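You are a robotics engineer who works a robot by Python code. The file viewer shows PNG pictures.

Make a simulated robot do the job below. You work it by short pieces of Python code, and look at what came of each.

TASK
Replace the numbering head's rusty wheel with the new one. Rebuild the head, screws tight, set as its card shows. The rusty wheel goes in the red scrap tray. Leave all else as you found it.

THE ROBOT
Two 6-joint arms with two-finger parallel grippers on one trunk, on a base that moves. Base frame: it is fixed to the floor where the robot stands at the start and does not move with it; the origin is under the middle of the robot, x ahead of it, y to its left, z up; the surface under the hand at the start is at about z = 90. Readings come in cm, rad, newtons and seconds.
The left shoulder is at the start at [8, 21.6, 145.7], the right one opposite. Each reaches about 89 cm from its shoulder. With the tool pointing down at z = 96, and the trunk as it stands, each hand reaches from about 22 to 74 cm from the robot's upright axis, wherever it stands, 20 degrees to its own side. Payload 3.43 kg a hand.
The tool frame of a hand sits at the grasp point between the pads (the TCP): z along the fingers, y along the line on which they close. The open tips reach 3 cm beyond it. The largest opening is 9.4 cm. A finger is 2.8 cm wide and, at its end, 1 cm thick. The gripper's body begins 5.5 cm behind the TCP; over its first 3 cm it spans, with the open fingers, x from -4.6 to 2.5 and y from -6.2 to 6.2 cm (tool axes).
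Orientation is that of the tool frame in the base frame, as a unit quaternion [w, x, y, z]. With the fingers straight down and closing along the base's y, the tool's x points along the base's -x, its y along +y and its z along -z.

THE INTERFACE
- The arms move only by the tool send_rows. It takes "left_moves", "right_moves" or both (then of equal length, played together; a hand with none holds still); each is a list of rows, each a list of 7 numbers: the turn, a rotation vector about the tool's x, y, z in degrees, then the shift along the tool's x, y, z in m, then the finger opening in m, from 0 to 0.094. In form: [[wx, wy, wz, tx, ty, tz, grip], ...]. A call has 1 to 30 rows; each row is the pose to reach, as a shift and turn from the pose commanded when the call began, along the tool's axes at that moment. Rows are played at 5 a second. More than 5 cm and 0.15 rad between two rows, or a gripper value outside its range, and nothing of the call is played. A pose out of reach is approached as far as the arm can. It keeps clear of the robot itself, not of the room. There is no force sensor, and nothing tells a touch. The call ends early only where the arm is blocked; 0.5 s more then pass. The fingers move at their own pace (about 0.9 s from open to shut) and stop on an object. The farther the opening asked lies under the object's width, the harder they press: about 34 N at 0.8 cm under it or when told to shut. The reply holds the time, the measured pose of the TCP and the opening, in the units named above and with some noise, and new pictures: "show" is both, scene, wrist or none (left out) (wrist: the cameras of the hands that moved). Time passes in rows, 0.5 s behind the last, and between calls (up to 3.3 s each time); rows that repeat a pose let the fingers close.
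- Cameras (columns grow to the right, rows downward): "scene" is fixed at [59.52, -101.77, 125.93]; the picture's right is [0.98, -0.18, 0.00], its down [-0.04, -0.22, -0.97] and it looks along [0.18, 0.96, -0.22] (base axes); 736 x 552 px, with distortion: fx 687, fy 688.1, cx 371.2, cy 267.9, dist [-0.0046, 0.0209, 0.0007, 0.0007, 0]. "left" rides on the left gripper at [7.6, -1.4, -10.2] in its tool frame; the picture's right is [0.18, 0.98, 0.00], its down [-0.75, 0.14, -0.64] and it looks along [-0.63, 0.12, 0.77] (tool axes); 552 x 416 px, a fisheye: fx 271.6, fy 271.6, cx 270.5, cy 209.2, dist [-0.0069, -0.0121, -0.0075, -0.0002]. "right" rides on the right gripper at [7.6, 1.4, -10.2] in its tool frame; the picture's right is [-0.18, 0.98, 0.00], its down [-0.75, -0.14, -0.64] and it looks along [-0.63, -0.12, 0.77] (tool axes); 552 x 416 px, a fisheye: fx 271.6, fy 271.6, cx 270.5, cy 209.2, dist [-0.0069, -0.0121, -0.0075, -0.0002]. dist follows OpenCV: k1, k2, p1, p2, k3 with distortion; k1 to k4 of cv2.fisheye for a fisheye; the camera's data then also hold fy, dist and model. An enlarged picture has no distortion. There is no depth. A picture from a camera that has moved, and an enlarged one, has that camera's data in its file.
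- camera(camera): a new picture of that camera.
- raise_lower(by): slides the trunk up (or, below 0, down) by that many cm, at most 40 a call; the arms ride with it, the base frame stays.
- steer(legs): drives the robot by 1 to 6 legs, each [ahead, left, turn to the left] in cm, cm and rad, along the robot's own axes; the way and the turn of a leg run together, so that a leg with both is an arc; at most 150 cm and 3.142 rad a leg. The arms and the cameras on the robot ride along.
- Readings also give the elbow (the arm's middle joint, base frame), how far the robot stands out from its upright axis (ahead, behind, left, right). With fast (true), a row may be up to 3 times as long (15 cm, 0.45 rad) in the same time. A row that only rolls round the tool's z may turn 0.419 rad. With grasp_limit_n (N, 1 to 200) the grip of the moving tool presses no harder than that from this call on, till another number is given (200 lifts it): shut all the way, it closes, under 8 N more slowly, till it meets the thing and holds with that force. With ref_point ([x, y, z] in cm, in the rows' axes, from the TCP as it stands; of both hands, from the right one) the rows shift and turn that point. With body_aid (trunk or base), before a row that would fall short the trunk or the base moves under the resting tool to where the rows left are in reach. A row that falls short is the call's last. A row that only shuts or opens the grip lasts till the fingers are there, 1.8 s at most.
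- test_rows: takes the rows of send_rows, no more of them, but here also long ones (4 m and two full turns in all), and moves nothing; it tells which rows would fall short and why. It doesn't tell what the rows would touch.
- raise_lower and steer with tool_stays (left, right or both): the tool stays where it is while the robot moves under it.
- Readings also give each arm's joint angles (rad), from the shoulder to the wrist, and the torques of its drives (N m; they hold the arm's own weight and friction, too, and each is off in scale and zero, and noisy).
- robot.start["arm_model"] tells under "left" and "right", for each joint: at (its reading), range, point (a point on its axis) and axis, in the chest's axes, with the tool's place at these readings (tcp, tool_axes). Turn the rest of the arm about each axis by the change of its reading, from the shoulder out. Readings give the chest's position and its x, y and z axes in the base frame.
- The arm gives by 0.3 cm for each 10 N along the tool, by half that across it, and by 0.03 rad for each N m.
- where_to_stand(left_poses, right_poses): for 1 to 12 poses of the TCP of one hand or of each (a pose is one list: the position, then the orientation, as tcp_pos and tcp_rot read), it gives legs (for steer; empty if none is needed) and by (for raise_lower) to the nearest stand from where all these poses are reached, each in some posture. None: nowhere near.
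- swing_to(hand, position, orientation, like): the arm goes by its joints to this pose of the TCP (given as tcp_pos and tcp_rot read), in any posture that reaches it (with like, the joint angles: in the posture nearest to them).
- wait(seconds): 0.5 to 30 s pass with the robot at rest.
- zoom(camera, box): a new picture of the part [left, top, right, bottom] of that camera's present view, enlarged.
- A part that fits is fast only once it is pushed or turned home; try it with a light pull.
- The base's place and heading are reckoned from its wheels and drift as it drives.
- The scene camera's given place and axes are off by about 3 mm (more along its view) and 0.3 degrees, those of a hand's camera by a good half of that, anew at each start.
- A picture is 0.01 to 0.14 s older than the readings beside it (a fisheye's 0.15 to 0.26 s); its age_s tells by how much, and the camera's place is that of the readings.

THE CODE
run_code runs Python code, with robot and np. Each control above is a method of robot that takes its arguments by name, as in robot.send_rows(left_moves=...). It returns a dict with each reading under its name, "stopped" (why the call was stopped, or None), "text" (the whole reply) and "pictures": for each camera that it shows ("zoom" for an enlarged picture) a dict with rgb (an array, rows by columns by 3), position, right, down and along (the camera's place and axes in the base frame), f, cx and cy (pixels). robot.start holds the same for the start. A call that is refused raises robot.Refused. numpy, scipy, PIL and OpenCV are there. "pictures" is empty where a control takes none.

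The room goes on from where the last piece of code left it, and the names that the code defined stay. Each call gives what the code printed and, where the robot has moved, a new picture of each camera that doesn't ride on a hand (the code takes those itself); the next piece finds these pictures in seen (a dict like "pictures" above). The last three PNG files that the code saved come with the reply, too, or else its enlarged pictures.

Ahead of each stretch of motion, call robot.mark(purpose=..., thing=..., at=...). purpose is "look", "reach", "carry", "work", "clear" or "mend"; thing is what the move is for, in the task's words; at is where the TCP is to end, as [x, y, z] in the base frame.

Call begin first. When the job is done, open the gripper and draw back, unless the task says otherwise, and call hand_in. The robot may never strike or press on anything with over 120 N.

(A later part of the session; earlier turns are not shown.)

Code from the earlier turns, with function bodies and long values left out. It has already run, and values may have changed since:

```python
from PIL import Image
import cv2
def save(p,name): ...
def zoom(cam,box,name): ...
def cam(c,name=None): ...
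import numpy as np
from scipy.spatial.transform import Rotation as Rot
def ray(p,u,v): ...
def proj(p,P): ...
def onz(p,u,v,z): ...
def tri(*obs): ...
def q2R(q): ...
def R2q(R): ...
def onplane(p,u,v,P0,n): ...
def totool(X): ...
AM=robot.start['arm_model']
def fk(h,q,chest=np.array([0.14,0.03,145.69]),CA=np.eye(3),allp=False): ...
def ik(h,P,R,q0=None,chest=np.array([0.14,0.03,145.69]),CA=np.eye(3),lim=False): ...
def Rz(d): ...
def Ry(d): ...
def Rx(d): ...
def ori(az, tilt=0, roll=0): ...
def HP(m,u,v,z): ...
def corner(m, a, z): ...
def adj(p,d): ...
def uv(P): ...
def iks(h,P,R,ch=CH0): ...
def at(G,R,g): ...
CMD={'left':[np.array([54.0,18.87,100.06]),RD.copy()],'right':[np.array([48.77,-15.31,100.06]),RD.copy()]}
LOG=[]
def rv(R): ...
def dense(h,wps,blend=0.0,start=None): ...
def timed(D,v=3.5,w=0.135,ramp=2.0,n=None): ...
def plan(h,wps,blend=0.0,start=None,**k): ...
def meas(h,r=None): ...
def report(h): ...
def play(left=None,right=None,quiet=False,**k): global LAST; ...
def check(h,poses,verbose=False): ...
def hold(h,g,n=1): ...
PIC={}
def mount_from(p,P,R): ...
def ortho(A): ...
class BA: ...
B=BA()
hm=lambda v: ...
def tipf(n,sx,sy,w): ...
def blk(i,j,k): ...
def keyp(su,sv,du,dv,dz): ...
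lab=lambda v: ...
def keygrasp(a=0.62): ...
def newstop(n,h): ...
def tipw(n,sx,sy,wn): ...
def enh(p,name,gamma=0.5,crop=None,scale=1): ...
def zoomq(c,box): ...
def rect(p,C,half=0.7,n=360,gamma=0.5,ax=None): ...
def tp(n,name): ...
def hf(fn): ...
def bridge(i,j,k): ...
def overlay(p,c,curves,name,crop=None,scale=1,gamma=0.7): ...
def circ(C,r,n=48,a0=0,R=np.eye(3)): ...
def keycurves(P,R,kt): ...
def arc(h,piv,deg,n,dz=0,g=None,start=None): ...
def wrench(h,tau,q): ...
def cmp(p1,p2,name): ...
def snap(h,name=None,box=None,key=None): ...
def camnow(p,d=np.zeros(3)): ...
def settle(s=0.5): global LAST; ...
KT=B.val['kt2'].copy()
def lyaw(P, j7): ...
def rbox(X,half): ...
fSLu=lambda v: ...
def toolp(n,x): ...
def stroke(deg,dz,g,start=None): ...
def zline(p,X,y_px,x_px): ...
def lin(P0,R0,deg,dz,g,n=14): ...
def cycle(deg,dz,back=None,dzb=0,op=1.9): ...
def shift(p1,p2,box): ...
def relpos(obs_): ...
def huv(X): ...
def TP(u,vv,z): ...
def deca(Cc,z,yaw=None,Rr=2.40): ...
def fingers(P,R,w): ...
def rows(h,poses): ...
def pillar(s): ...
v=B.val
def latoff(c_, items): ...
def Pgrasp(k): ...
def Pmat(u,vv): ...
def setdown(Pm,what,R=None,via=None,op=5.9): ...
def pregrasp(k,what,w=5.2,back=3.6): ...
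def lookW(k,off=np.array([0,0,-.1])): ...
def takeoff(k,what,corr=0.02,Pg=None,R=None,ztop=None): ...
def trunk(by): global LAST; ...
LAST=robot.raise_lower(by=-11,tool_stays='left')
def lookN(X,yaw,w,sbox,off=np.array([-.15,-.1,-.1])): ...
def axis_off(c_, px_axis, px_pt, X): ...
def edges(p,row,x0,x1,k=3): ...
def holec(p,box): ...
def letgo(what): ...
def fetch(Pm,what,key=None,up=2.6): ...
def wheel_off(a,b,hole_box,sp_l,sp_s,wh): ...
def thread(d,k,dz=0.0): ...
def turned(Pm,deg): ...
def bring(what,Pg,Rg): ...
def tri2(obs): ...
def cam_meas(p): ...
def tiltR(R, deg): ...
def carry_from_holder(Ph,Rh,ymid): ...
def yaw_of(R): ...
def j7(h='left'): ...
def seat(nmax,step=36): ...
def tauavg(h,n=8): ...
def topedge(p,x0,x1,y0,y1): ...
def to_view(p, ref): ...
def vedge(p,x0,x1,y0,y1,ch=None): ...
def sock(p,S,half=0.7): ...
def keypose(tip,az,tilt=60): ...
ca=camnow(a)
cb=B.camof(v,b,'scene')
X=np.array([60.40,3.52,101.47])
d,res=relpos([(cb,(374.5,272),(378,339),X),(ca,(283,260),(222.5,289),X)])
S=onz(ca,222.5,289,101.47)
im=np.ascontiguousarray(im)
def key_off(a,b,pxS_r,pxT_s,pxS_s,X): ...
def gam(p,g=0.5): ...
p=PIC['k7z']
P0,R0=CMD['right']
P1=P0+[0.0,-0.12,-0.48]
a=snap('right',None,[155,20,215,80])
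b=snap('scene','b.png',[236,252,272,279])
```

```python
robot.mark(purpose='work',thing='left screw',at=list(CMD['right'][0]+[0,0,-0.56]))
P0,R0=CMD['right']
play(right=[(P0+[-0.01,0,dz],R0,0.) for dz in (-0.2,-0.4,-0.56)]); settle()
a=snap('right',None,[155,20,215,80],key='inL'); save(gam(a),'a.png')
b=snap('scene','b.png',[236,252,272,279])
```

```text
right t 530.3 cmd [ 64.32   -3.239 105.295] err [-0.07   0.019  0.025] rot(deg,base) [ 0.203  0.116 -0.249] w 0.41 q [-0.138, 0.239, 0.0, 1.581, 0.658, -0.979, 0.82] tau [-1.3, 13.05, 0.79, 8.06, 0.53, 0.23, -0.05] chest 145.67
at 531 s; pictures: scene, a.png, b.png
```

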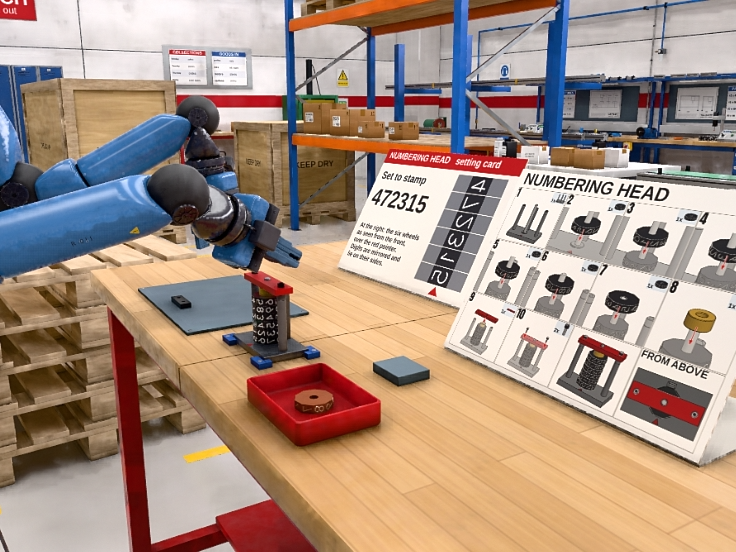

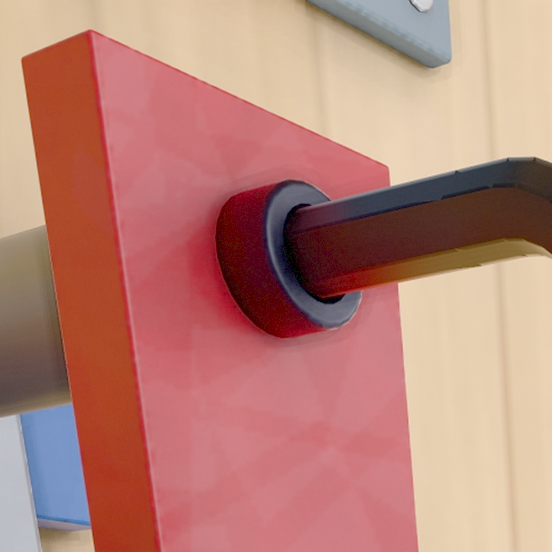

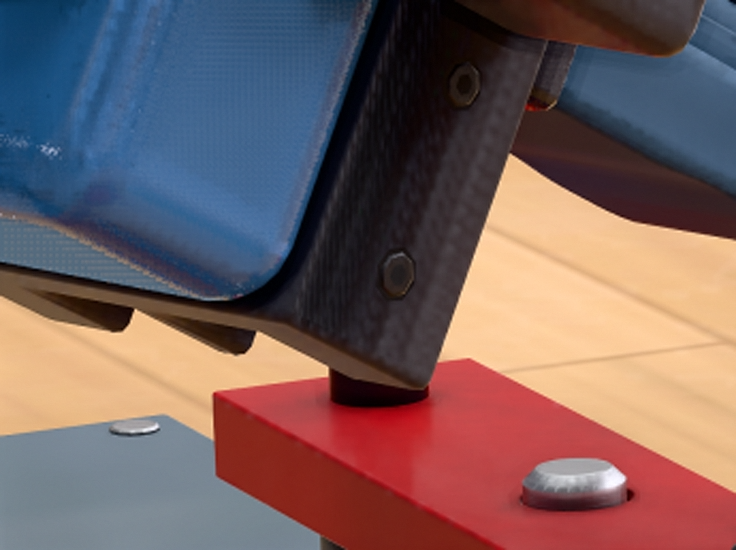

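```python
def jac(h,q,X,ch):
    p,r,pts,axs=fk(h,np.array(q,float),ch,np.eye(3),True)
    return p,r,pts,axs,np.array([np.r_[np.cross(axs[i],(X-pts[i])/100),axs[i]] for i in range(7)])
def feats(q,ch):
    p,r,pts,axs=fk('right',np.array(q,float),ch,np.eye(3),True); g=np.array([0,0,9.81])
    F=[]
    for i in range(7):
        f=[axs[i]@np.cross((p-pts[i])/100,g)]+[axs[i]@np.cross(r[:,k]/100,g) for k in range(3)]
        f+=[axs[i]@np.cross((pts[j]-pts[i])/100,g)*(i<j) for j in (3,4,5)]
        F.append(f)
    return np.array(F)
RL=[(P,R,r) for h,P,R,r in LOG if h=='right']
free=[0,1,3,4,5,11,12,15,16,17,18]
Fs=np.array([feats(RL[i][2]['right_joint angles'],np.r_[0,0,RL[i][2]['chest position'][2]]) for i in free]); Ts=np.array([RL[i][2]['right_joint torques'] for i in free])
sig=np.array([.3,.4,.1,.3,.05,.06,.03])
A_=np.concatenate([np.c_[F,np.eye(7)]/sig[:,None] for F in Fs]); y_=np.concatenate([t/sig for t in Ts])
GP=np.linalg.lstsq(A_,y_,rcond=None)[0]; print(np.round(GP,2)); print(np.round((A_@GP-y_).reshape(-1,7)*sig,2))
def wrench(r,X):
    ch=np.r_[0,0,r['chest position'][2]]; q=r['right_joint angles']
    dt=np.array(r['right_joint torques'])-np.c_[feats(q,ch),np.eye(7)]@GP
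    J=jac('right',q,X,ch)[4]; s=np.array([.4,.5,.3,.4,.06,.08,.035]); pr=np.array([15,15,15,.25,.25,3])
    A=np.vstack([J/s[:,None],np.diag(1/pr)]); W=np.linalg.lstsq(A,np.r_[dt/s,np.zeros(6)],rcond=None)[0]
    return np.round(W,2),np.round(dt,2),np.sqrt(np.linalg.inv(A.T@A)[5,5]).round(2)
for i in (6,7,8,9,10,13,14,19):
    P,R,r=RL[i]; print(i,wrench(r,P+R@KT))
print(wrench(LAST,CMD['right'][0]+CMD['right'][1]@KT))
```

```text
[   82.69    -0.      -0.06 -1682.42     4.77    -0.19   -82.11    -0.55     5.87     0.69     6.18     0.12     0.07    -0.02]
[[ 0.42  0.57 -0.03 -0.15  0.1  -0.03 -0.04]
 [-0.23 -0.16  0.01  0.04  0.    0.09 -0.03]
 [ 0.25 -0.45  0.14  0.51 -0.   -0.09  0.03]
 [-0.    0.13  0.02 -0.25 -0.02  0.07  0.04]
 [ 0.01  0.28 -0.07 -0.17 -0.02  0.    0.  ]
 [-0.17 -0.05 -0.05 -0.07 -0.01  0.03 -0.02]
 [-0.31 -0.48 -0.04 -0.19 -0.03 -0.08  0.02]
 [-0.07 -0.31 -0.01  0.36 -0.01  0.04  0.02]
 [ 0.17 -0.14  0.07  0.11  0.02 -0.01 -0.03]
 [-0.05  0.35 -0.01 -0.22  0.01  0.03 -0.01]
 [-0.    0.25  0.02  0.02 -0.04 -0.06 -0.02]]
6 (array([ 1.11,  0.27, -0.47, -0.07,  0.06, -0.16]), array([ 0.14,  0.32,  0.05, -0.22, -0.09, -0.09,  0.04]), np.float64(0.21))
7 (array([ 1.3 ,  1.98, -2.44, -0.22, -0.12, -0.4 ]), array([-0.74, -0.72, -0.02, -0.99, -0.15, -0.19, -0.04]), np.float64(0.22))
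8 (array([-0.26, -0.46, -1.47,  0.12, -0.06,  0.14]), array([ 0.18, -1.07,  0.02, -0.77, -0.05, -0.25, -0.1 ]), np.float64(0.23))
9 (array([-0.42, -0.26,  0.02, -0.16, -0.06, -0.34]), array([ 0.28, -0.19, -0.06,  0.28, -0.27,  0.16,  0.01]), np.float64(0.27))
10 (array([-3.02, -0.17, -2.65,  0.09, -0.03, -0.03]), array([-0.29, -2.72,  0.04, -1.55, -0.59, -0.56, -0.11]), np.float64(0.29))
13 (array([-0.77,  1.13, -0.69, -0.13, -0.19, -0.26]), array([-0.74, -0.54,  0.1 , -0.38,  0.02, -0.03, -0.  ]), np.float64(0.22))
14 (array([-3.8 ,  1.72, -1.55,  0.1 , -0.04, -0.  ]), array([-1.79, -2.51,  0.01, -1.1 ,  0.08, -0.83,  0.04]), np.float64(0.29))
19 (array([-2.36,  0.37, -1.06, -0.19,  0.07, -0.19]), array([-0.75, -1.49,  0.1 , -0.64, -0.19, -0.66, -0.04]), np.float64(0.27))
(array([-1.08,  0.81, -1.73, -0.02,  0.12,  0.15]), array([-0.85, -1.29,  0.03, -1.05, -0.05, -0.65, -0.09]), np.float64(0.27))
at 531 s; pictures: none, as the robot has not moved
```

```python
PIV=CMD['right'][0]+CMD['right'][1]@KT
def az_of(R): return float(np.degrees(np.arctan2(R[1,2],R[0,2])))
def turnkey(deg,n=2):
    r=play(right=arc('right',PIV,deg,n),quiet=True)
    P,R=meas('right'); W,dt,s=wrench(r,PIV)
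    print('az',round(az_of(CMD['right'][1]),1),'rot err',np.degrees(rv(R@CMD['right'][1].T)).round(2),'tip err',(P+R@KT-PIV).round(2),'w',r['right_gripper_width'],'W',W,'dt',dt)
    return W
for k in range(2):
    W=turnkey(-12)
    if W[5]<-0.8: break
a=snap('right',None,[155,20,215,80]); save(gam(a),'a.png')
b=snap('scene','b.png',[226,240,306,300])
```

```text
az 32.0 rot err [ 0.12 -0.3  -0.03] tip err [0.01 0.13 0.12] w 0.41 W [-3.26  0.28 -2.18  0.   -0.   -0.25] dt [-0.71 -2.65  0.02 -1.32 -0.07 -0.87 -0.05]
az 20.0 rot err [ 0.04 -0.23  0.03] tip err [0.11 0.03 0.07] w 0.41 W [-3.88 -0.11 -1.84  0.17 -0.02 -0.13] dt [-0.64 -2.83 -0.08 -1.28  0.27 -0.84 -0.02]
at 532 s; pictures: scene, a.png, b.png
```

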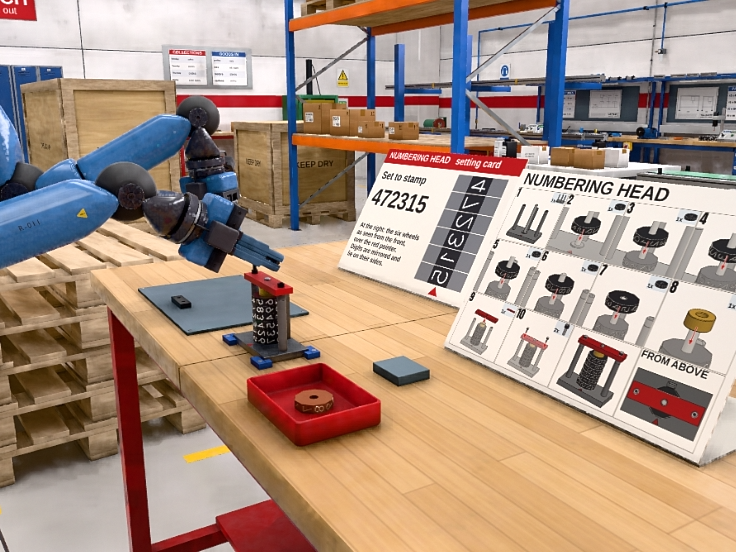

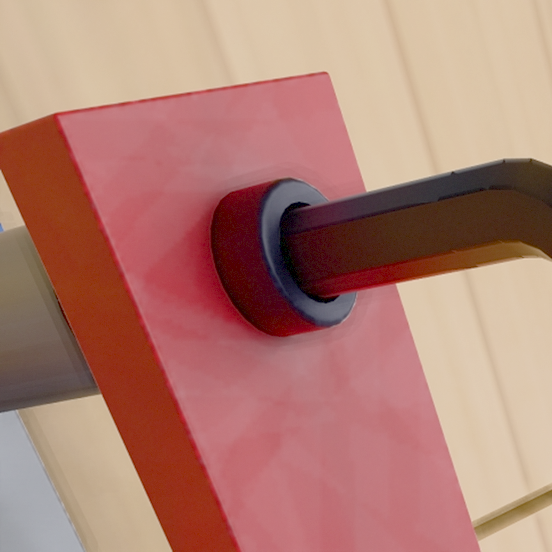

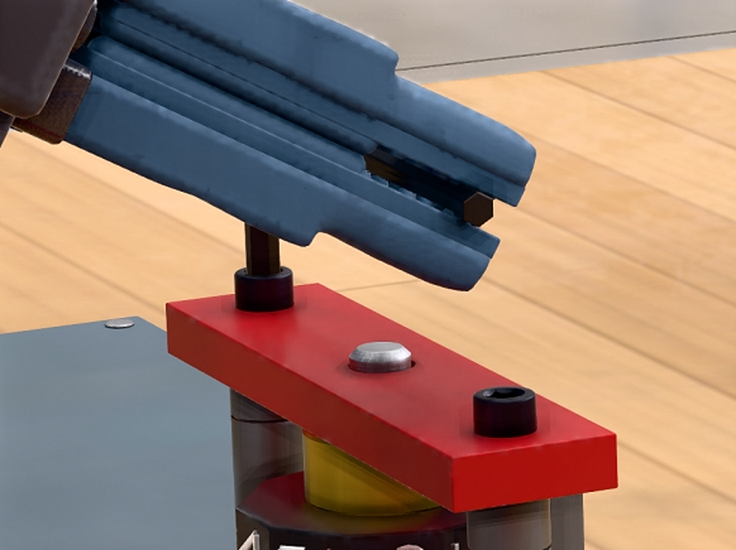

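```python
for k in range(3):
    W=turnkey(-11)
    if W[5]<-0.7 or np.hypot(W[0],W[1])>9: break
a=snap('right',None,[155,20,215,80]); save(gam(a),'a.png')
b=snap('scene','b.png',[226,240,306,300])
```

```text
az 9.0 rot err [ 0.09 -0.22  0.13] tip err [0.12 0.08 0.1 ] w 0.41 W [-3.    1.83 -2.61 -0.05 -0.14 -0.87] dt [-0.95 -2.54  0.01 -1.43  0.16 -0.76  0.18]
at 533 s; pictures: scene, a.png, b.png
```

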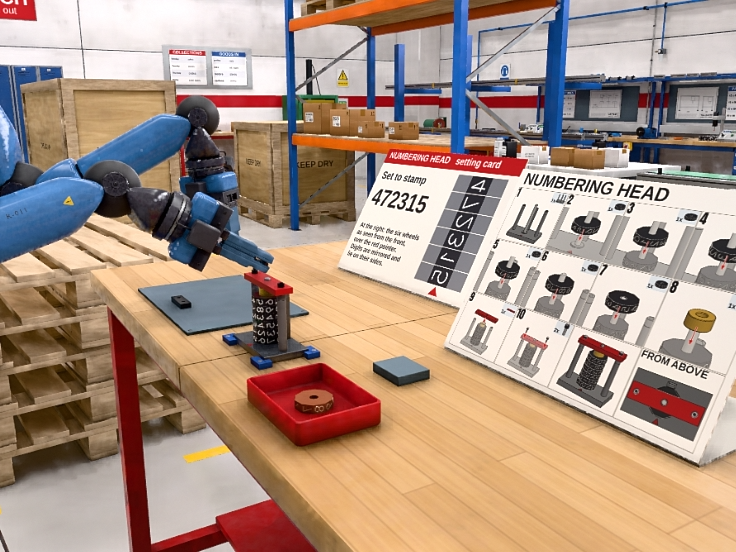

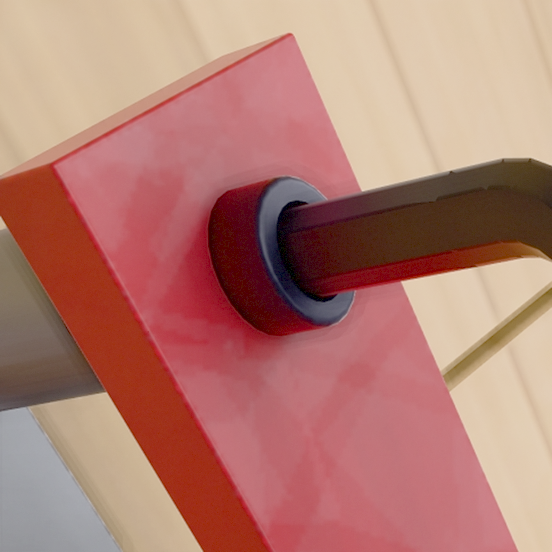

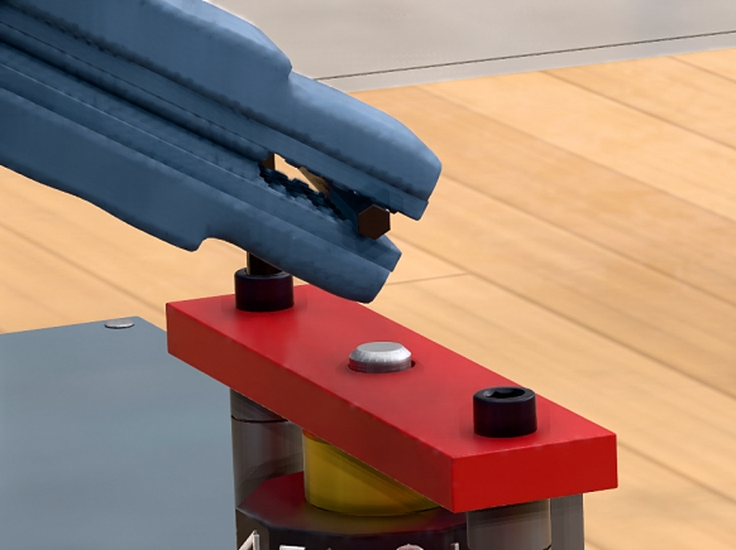

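```python
W=turnkey(-8,1)
a=snap('right',None,[155,20,215,80]); save(gam(a),'a.png')
b=snap('scene','b.png',[226,240,306,300])
print(shift(PIC['inL'],a,[430,150,550,290]))
```

```text
az 1.0 rot err [-0.12  0.02  0.34] tip err [ 0.13  0.02 -0.09] w 0.41 W [-0.82  2.45 -2.14 -0.08  0.03 -0.6 ] dt [-0.96 -1.    0.04 -1.14  0.32 -0.48  0.14]
(array([-8.648,  1.758], dtype=float32), 0.97)
at 534 s; pictures: scene, a.png, b.png
```

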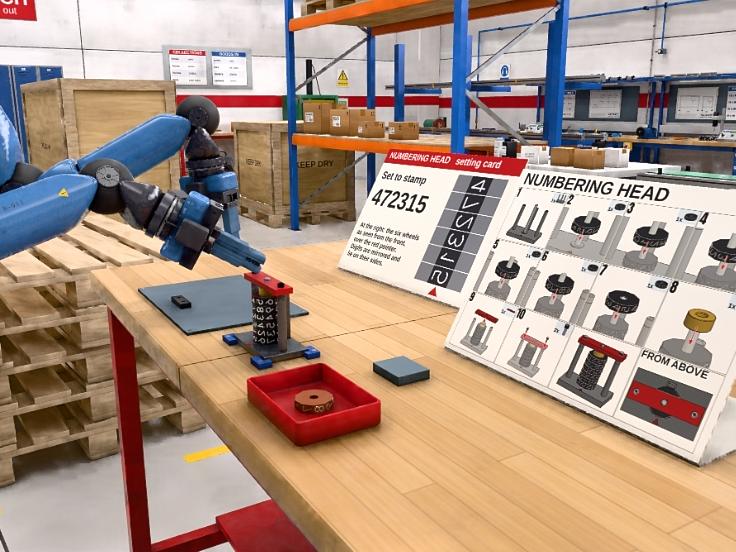

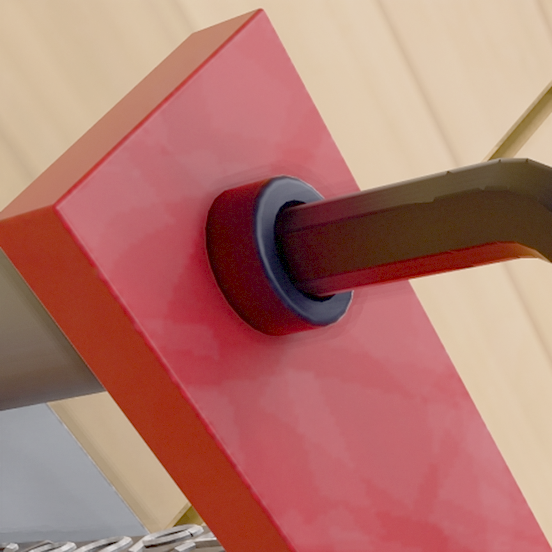

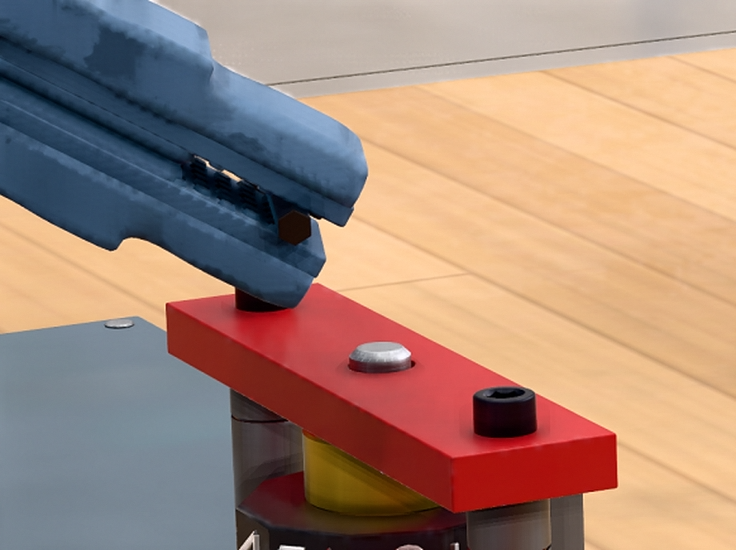

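```python
for k in range(2):
    W=turnkey(-8,1)
    if W[5]<-1.1 or np.hypot(W[0],W[1])>10: break
a=snap('right',None,[155,20,215,80]); save(gam(a),'a.png')
b=snap('scene','b.png',[226,240,306,300])
print(shift(PIC['inL'],a,[430,150,550,290]))
```

```text
az -7.0 rot err [-0.21 -0.45  0.34] tip err [0.09 0.18 0.05] w 0.41 W [-6.25  2.33 -2.19 -0.01 -0.26 -0.94] dt [-2.   -3.32 -0.08 -1.35  0.67 -0.83  0.16]
az -15.0 rot err [-0.3  -0.11  0.39] tip err [ 0.13  0.06 -0.04] w 0.41 W [-4.74  2.47 -2.55  0.19 -0.   -0.52] dt [-1.83 -2.61 -0.04 -1.26  1.1  -0.64  0.1 ]
(array([-7.197,  2.166], dtype=float32), 0.97)
at 535 s; pictures: scene, a.png, b.png
```

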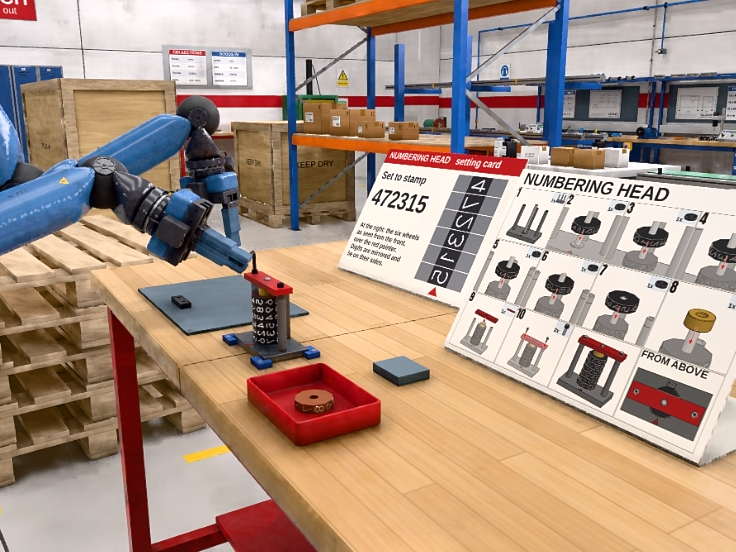

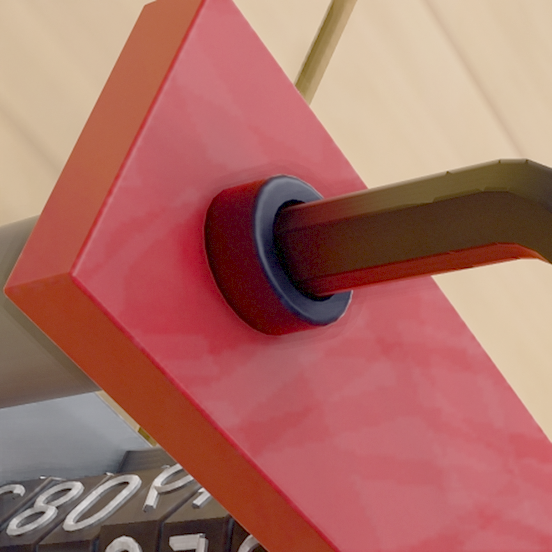

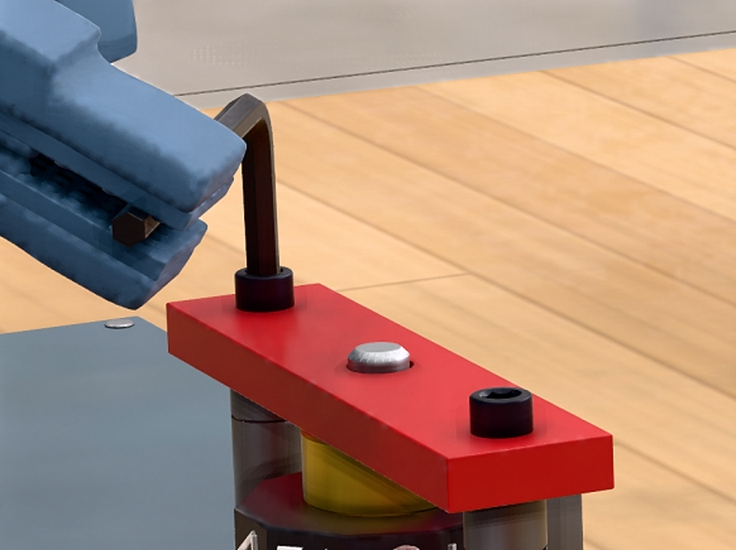

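```python
print(AM['right']['range'])
for az in (-23,-31,-38):
    P,R=arc('right',PIV,az+15,1)[0][:2]; q,e,m=ik('right',P,R,LAST['right_joint angles']); print(az,np.round(P,1),np.round(q,2),round(m,2))
b0=b
W=turnkey(-8,1)
a=snap('right',None,[155,20,215,80]); save(gam(a),'a.png')
b=snap('scene','b.png',[226,240,306,300])
print(shift(PIC['inL'],a,[430,150,550,290]), shift(b0,b,[440,380,630,520]), shift(b0,b,[160,290,230,380]))
```

```text
[[-1.8675, 1.8675], [-1.15192, 2.16421], [0.0, 0.0], [0.03491, 2.56563], [-2.86234, 2.86234], [-2.00713, 2.00713], [-3.00197, 3.00197]]
-23 [ 55.8  -2.8 105.3] [-0.69  0.15  0.    1.7  -0.91 -1.32  2.65] 0.36
-31 [ 55.   -2.1 105.3] [-0.73  0.2   0.    1.62 -0.99 -1.45  2.77] 0.23
-38 [ 54.4  -1.4 105.3] [-0.77  0.26  0.    1.54 -1.03 -1.57  2.87] 0.14
az -23.0 rot err [-0.39 -0.01  0.17] tip err [0.15 0.06 0.03] w 0.41 W [-4.07  3.66 -3.03  0.08 -0.1  -0.76] dt [-2.19 -2.19  0.05 -1.36  1.15 -0.56  0.15]
(array([-9.236,  2.017], dtype=float32), 0.94) (array([-2.668,  0.692], dtype=float32), 0.99) (array([0.029, 0.228], dtype=float32), 1.0)
at 536 s; pictures: scene, a.png, b.png
```

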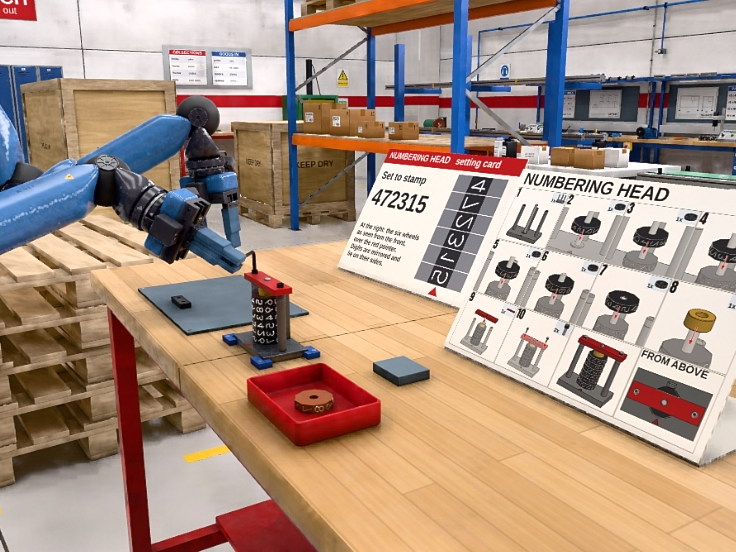

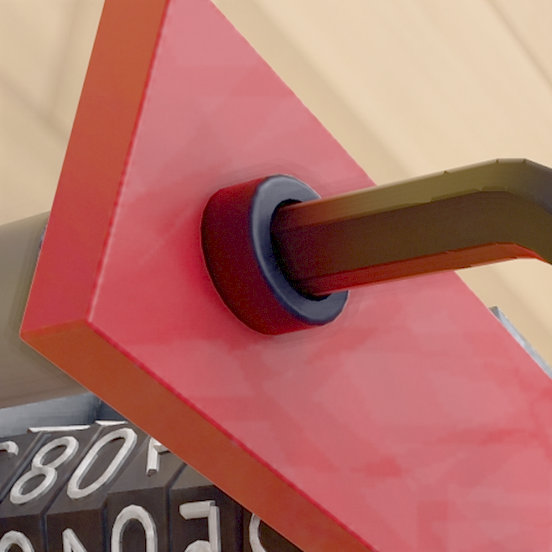

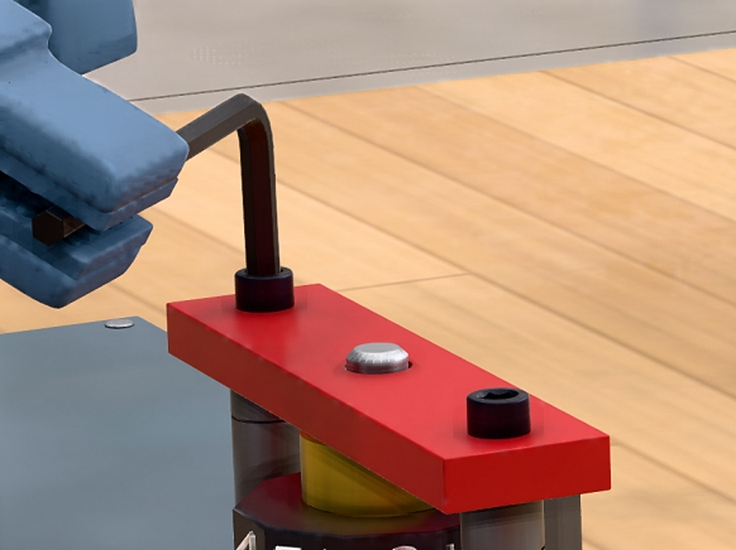

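```python
b0=b
for k in range(2):
    W=turnkey(-7,1)
    if W[5]<-1.25 or np.hypot(W[0],W[1])>11: break
a=snap('right',None,[155,20,215,80]); save(gam(a),'a.png')
b=snap('scene','b.png',[226,240,306,300])
print(shift(PIC['inL'],a,[430,150,550,290]), shift(b0,b,[440,380,630,520]), shift(b0,b,[160,290,230,380]))
c=snap('scene','c.png',[215,300,335,390])
```

```text
az -30.0 rot err [-0.33 -0.06  0.21] tip err [ 0.15  0.04 -0.02] w 0.41 W [-4.26  5.88 -3.52 -0.04 -0.24 -1.21] dt [-3.12 -1.8  -0.07 -1.51  1.34 -0.52  0.3 ]
az -37.0 rot err [-0.48  0.    0.38] tip err [ 0.1   0.06 -0.13] w 0.41 W [-4.89  3.79 -3.45  0.1  -0.53 -0.8 ] dt [-2.66 -2.74  0.03 -1.14  1.09 -0.51  0.31]
(array([-16.099,   3.735], dtype=float32), 0.9) (array([-0.057, -0.014], dtype=float32), 1.0) (array([-0.05 , -0.038], dtype=float32), 1.0)
at 537 s; pictures: scene, a.png, b.png, c.png
```

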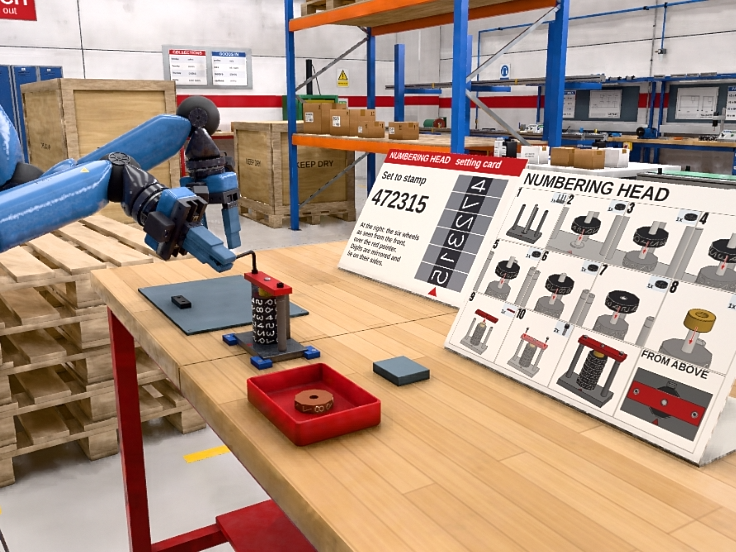

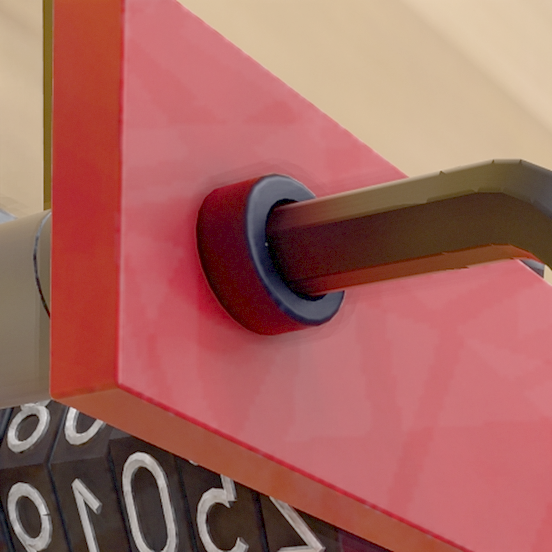

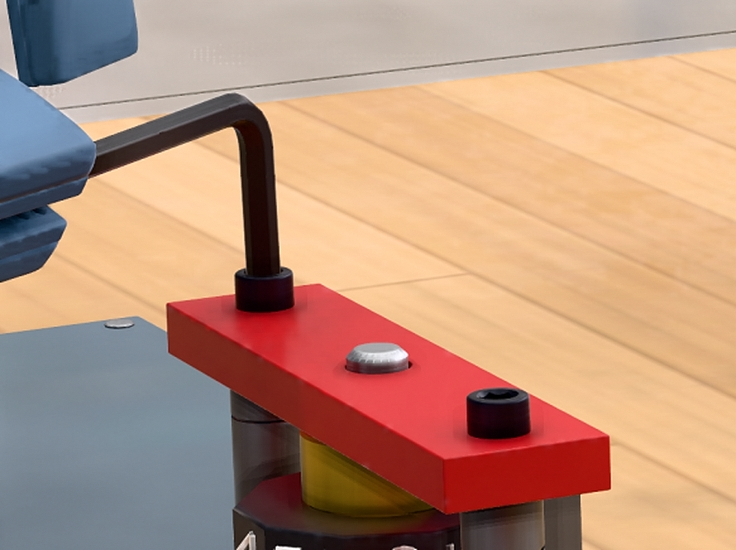

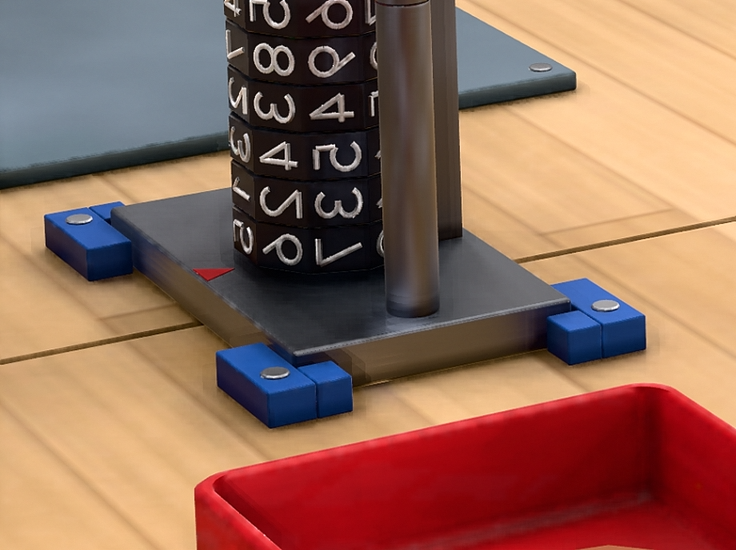

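```python
RL=[(P,R,r) for h,P,R,r in LOG if h=='right']
for i,(P,R,r) in enumerate(RL):
    if i<5: continue
    qn=r['right_tcp_rot']; Rm=Rot.from_quat([qn[1],qn[2],qn[3],qn[0]]).as_matrix()
    print(i,round(az_of(R)),np.degrees(rv(Rm@R.T)).round(2),(np.array(r['right_tcp_pos'])-P).round(2),*wrench(r,P+R@KT)[:2])
a=snap('scene','a.png',[450,300,630,435]); b=snap('scene','b.png',[600,340,736,460])
```

```text
5 -9 [-0.01 -0.    0.1 ] [ 0.02 -0.03 -0.18] [-0.98 -0.29  0.39  0.04 -0.04  0.04] [-0.01 -0.28  0.07  0.17  0.02 -0.   -0.  ]
6 -9 [-0.09  0.    0.24] [ 0.07 -0.11 -0.07] [ 1.11  0.27 -0.47 -0.07  0.06 -0.16] [ 0.14  0.32  0.05 -0.22 -0.09 -0.09  0.04]
7 3 [ 0.36 -0.19  0.11] [ 0.07 -0.02 -0.01] [ 1.3   1.98 -2.44 -0.22 -0.12 -0.4 ] [-0.74 -0.72 -0.02 -0.99 -0.15 -0.19 -0.04]
8 13 [ 0.23  0.11 -0.11] [ 0.02  0.01 -0.11] [-0.26 -0.46 -1.47  0.12 -0.06  0.14] [ 0.18 -1.07  0.02 -0.77 -0.05 -0.25 -0.1 ]
9 36 [ 0.17 -0.21 -0.07] [-0.06  0.   -0.03] [-0.42 -0.26  0.02 -0.16 -0.06 -0.34] [ 0.28 -0.19 -0.06  0.28 -0.27  0.16  0.01]
10 81 [ 0.19  0.23 -0.13] [ 0.13 -0.03 -0.09] [-3.02 -0.17 -2.65  0.09 -0.03 -0.03] [-0.29 -2.72  0.04 -1.55 -0.59 -0.56 -0.11]
11 81 [-0.01  0.14 -0.19] [ 0.1  -0.04 -0.13] [-0.17 -0.29  0.24  0.01 -0.01 -0.03] [ 0.17  0.05  0.05  0.07  0.01 -0.03  0.02]
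12 -9 [0.15 0.21 0.18] [ 0.06 -0.12 -0.25] [ 0.75 -0.38  0.33  0.06  0.13  0.2 ] [ 0.31  0.48  0.04  0.19  0.03  0.08 -0.02]
13 -9 [ 0.19  0.09 -0.07] [-0.03  0.01  0.02] [-0.77  1.13 -0.69 -0.13 -0.19 -0.26] [-0.74 -0.54  0.1  -0.38  0.02 -0.03 -0.  ]
14 81 [ 0.04 -0.39  0.03] [ 0.07  0.07 -0.03] [-3.8   1.72 -1.55  0.1  -0.04 -0.  ] [-1.79 -2.51  0.01 -1.1   0.08 -0.83  0.04]
15 81 [-0.04 -0.17 -0.11] [0.04 0.05 0.05] [ 0.59 -0.11 -0.11  0.04  0.09  0.16] [ 0.07  0.31  0.01 -0.36  0.01 -0.04 -0.02]
16 66 [ 0.09 -0.02  0.04] [-0.05  0.07 -0.09] [ 0.46  0.16 -0.1  -0.    0.08  0.08] [-0.17  0.14 -0.07 -0.11 -0.02  0.01  0.03]
17 44 [ 0.11  0.03 -0.03] [0.01 0.11 0.01] [-1.02 -0.35  0.31 -0.02 -0.09 -0.15] [ 0.05 -0.35  0.01  0.22 -0.01 -0.03  0.01]
18 44 [ 0.11  0.03 -0.03] [0.1  0.03 0.07] [-0.15  0.12 -0.2   0.06 -0.07 -0.06] [ 0.   -0.25 -0.02 -0.02  0.04  0.06  0.02]
19 44 [ 0.2   0.12 -0.25] [-0.07  0.02  0.02] [-2.36  0.37 -1.06 -0.19  0.07 -0.19] [-0.75 -1.49  0.1  -0.64 -0.19 -0.66 -0.04]
20 32 [ 0.12 -0.3  -0.03] [-0.02  0.12  0.11] [-3.26  0.28 -2.18  0.   -0.   -0.25] [-0.71 -2.65  0.02 -1.32 -0.07 -0.87 -0.05]
21 20 [ 0.04 -0.23  0.03] [0.09 0.03 0.06] [-3.88 -0.11 -1.84  0.17 -0.02 -0.13] [-0.64 -2.83 -0.08 -1.28  0.27 -0.84 -0.02]
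22 9 [ 0.09 -0.22  0.13] [0.12 0.08 0.08] [-3.    1.83 -2.61 -0.05 -0.14 -0.87] [-0.95 -2.54  0.01 -1.43  0.16 -0.76  0.18]
23 1 [-0.12  0.02  0.34] [ 0.17  0.02 -0.08] [-0.82  2.45 -2.14 -0.08  0.03 -0.6 ] [-0.96 -1.    0.04 -1.14  0.32 -0.48  0.14]
24 -7 [-0.21 -0.45  0.34] [0.09 0.18 0.05] [-6.25  2.33 -2.19 -0.01 -0.26 -0.94] [-2.   -3.32 -0.08 -1.35  0.67 -0.83  0.16]
25 -15 [-0.3  -0.11  0.39] [ 0.16  0.06 -0.02] [-4.74  2.47 -2.55  0.19 -0.   -0.52] [-1.83 -2.61 -0.04 -1.26  1.1  -0.64  0.1 ]
26 -23 [-0.39 -0.01  0.17] [0.17 0.07 0.07] [-4.07  3.66 -3.03  0.08 -0.1  -0.76] [-2.19 -2.19  0.05 -1.36  1.15 -0.56  0.15]
27 -30 [-0.33 -0.06  0.21] [0.16 0.05 0.  ] [-4.26  5.88 -3.52 -0.04 -0.24 -1.21] [-3.12 -1.8  -0.07 -1.51  1.34 -0.52  0.3 ]
28 -37 [-0.48  0.    0.38] [ 0.14  0.05 -0.09] [-4.89  3.79 -3.45  0.1  -0.53 -0.8 ] [-2.66 -2.74  0.03 -1.14  1.09 -0.51  0.31]
at 537 s; pictures: a.png, b.png
```

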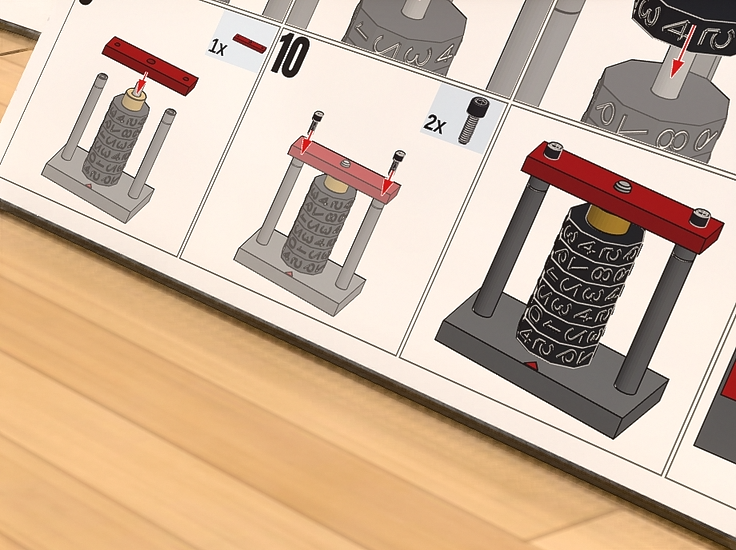

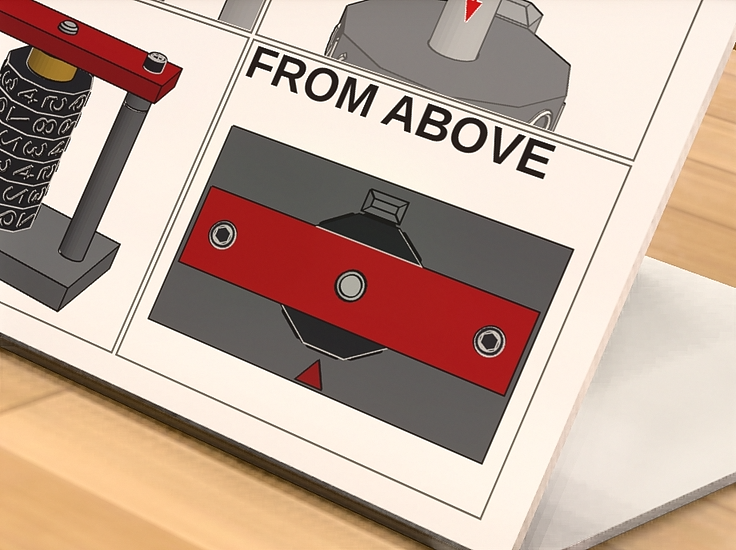

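```python
robot.mark(purpose='clear',thing='left screw',at=list(CMD['right'][0]+[0,0,1.3]))
T=arc('right',PIV,2.5,1); P1,R1,_=T[-1]
T+=[(P1+[0,0,0.4],R1,0.),(P1+[0,0,1.3],R1,0.)]
play(right=T); settle()
a=snap('right',None,[145,22,215,92],key='outL'); save(gam(a),'a.png')
a2=snap('right',None,[155,20,215,80]); print(shift(PIC['k7z'],a2,[430,150,550,290]))
b=snap('scene','b.png',[236,252,272,279])
```

```text
right t 538.3 cmd [ 54.682  -1.787 106.595] err [ 0.278  0.107 -0.575] rot(deg,base) [-1.066  1.284  0.428] w 0.44 q [-0.75, 0.246, 0.0, 1.602, -1.005, -1.539, 2.765] tau [0.1, 19.67, 0.74, 13.61, -3.35, 1.03, 0.86] chest 145.68
(array([-7.617,  6.176], dtype=float32), 0.87)
at 539 s; pictures: scene, a.png, b.png
```

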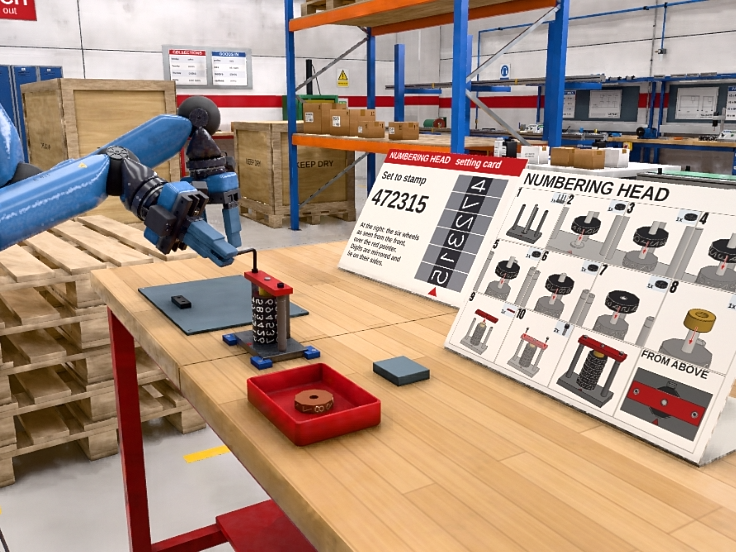

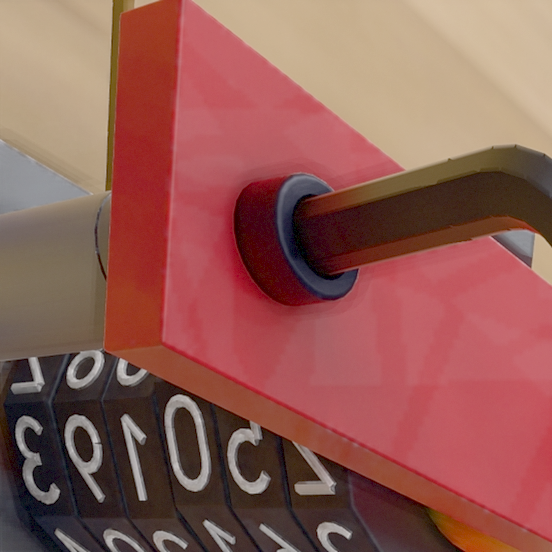

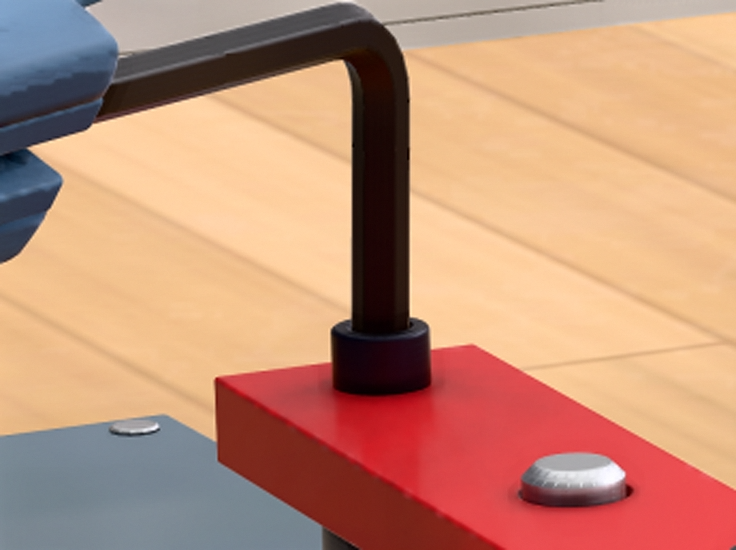

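```python
robot.mark(purpose='mend',thing='hex key in the left screw',at=list(CMD['right'][0]+[0,0,-1.25]))
P0,R0=CMD['right']
r=play(right=[(P0+[0,0,dz],R0,0.) for dz in (-0.4,-0.8,-1.2)])
print(wrench(r,PIV))
PIV=CMD['right'][0]+CMD['right'][1]@KT
W=turnkey(4,1); settle()
a=snap('right',None,[155,20,215,80]); save(gam(a),'a.png'); print(shift(PIC['k7z'],a,[430,150,550,290]))
b=snap('scene','b.png',[236,252,272,279]); print(wrench(LAST,PIV))
```

```text
right t 539.7 cmd [ 54.682  -1.787 105.395] err [0.038 0.077 0.235] rot(deg,base) [ 0.252 -0.335  0.524] w 0.39 q [-0.75, 0.232, 0.0, 1.597, -1.007, -1.506, 2.81] tau [0.15, 12.49, 0.64, 7.32, -1.0, -0.03, 0.12] chest 145.63
(array([ 0.08, -0.92, -1.73, -0.03, -0.19, -0.33]), array([ 0.7 , -1.35, -0.05, -0.8 , -0.1 , -0.51,  0.13]), np.float64(0.26))
az -30.5 rot err [0.06 0.02 0.23] tip err [-0.01  0.13 -0.11] w 0.39 W [-0.53 -0.73 -1.15  0.06 -0.07  0.08] dt [ 0.17 -1.11  0.02 -0.47  0.13 -0.21 -0.06]
(array([ 2.   , -2.181]), 0.94)
(array([-0.81, -0.33, -1.03,  0.09, -0.04,  0.16]), array([-0.16, -1.  , -0.06, -0.36,  0.26, -0.09, -0.1 ]), np.float64(0.26))
at 541 s; pictures: scene, a.png, b.png
```

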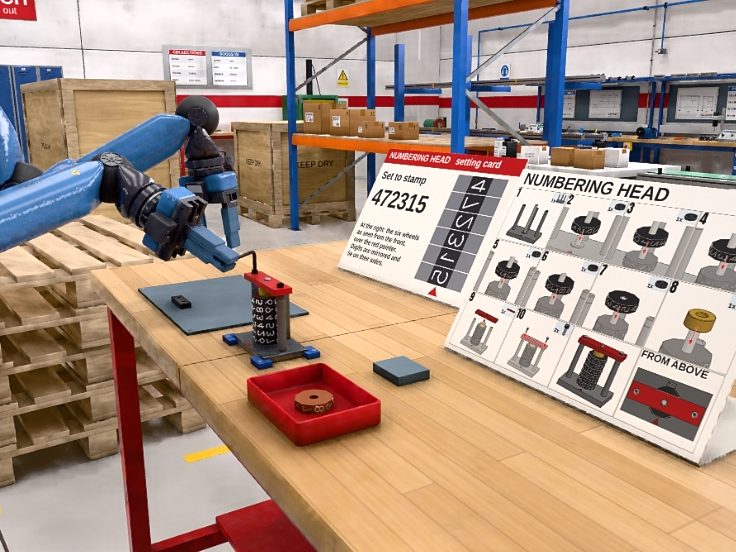

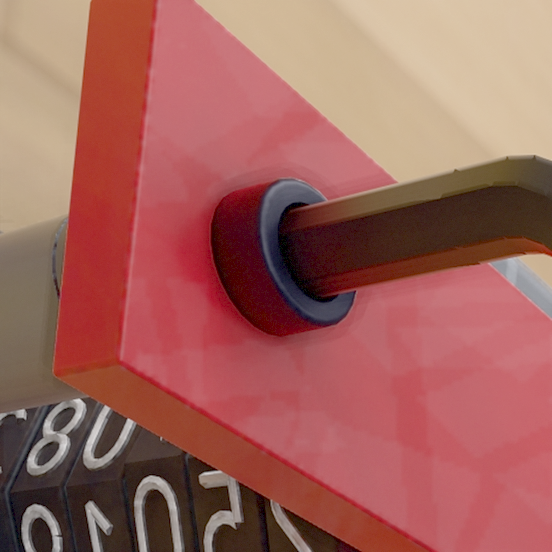

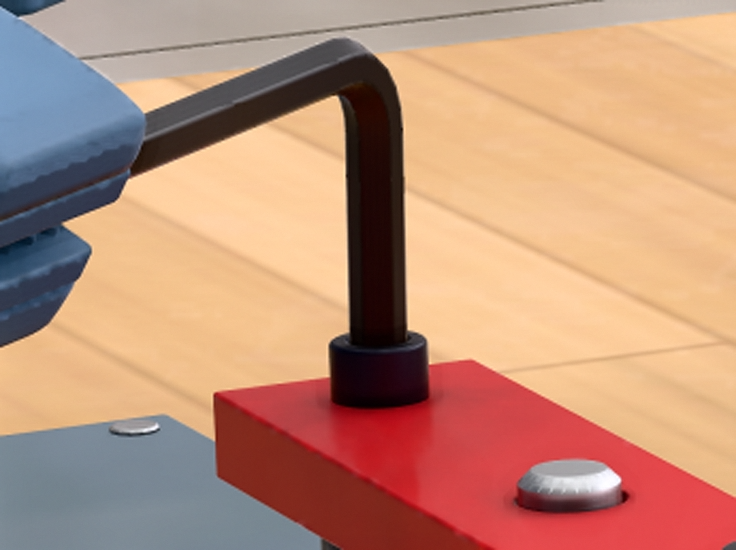

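```python
robot.mark(purpose='clear',thing='left screw',at=list(CMD['right'][0]+[0,0,1.2]))
P0,R0=CMD['right']
r=play(right=[(P0+[0,0,dz],R0,0.) for dz in (0.2,0.45)]); W=wrench(r,PIV)[0]; print(W)
if W[2]<3.0:
    r=play(right=[(P0+[0,0,dz],R0,0.) for dz in (0.9,1.2)]); print(wrench(r,PIV)[0])
settle()
a=snap('right',None,[145,22,215,92],key='outL'); save(gam(a),'a.png')
a2=snap('right',None,[155,20,215,80]); print(shift(PIC['k7z'],a2,[430,150,550,290]))
b=snap('scene','b.png',[236,252,272,279])
```

```text
right t 541.7 cmd [ 55.057  -2.172 105.845] err [-0.067 -0.018  0.085] rot(deg,base) [-0.183  0.154 -0.114] w 0.39 q [-0.73, 0.206, 0.0, 1.642, -0.981, -1.456, 2.742] tau [-0.88, 14.02, 0.67, 7.86, -0.99, 0.59, 0.03] chest 145.54
[ 0.77  1.2  -0.16 -0.22 -0.05 -0.29]
right t 542.4 cmd [ 55.057  -2.172 106.595] err [-0.007  0.022 -0.215] rot(deg,base) [-0.126  0.138  0.1  ] w 0.39 q [-0.731, 0.211, 0.0, 1.656, -0.979, -1.466, 2.728] tau [-1.1, 12.95, 0.67, 8.29, -0.93, 0.49, -0.02] chest 145.54
[-1.87 -0.15  0.45 -0.02 -0.19  0.03]
(array([ 2.   , -2.106]), 0.99)
at 543 s; pictures: scene, a.png, b.png
```

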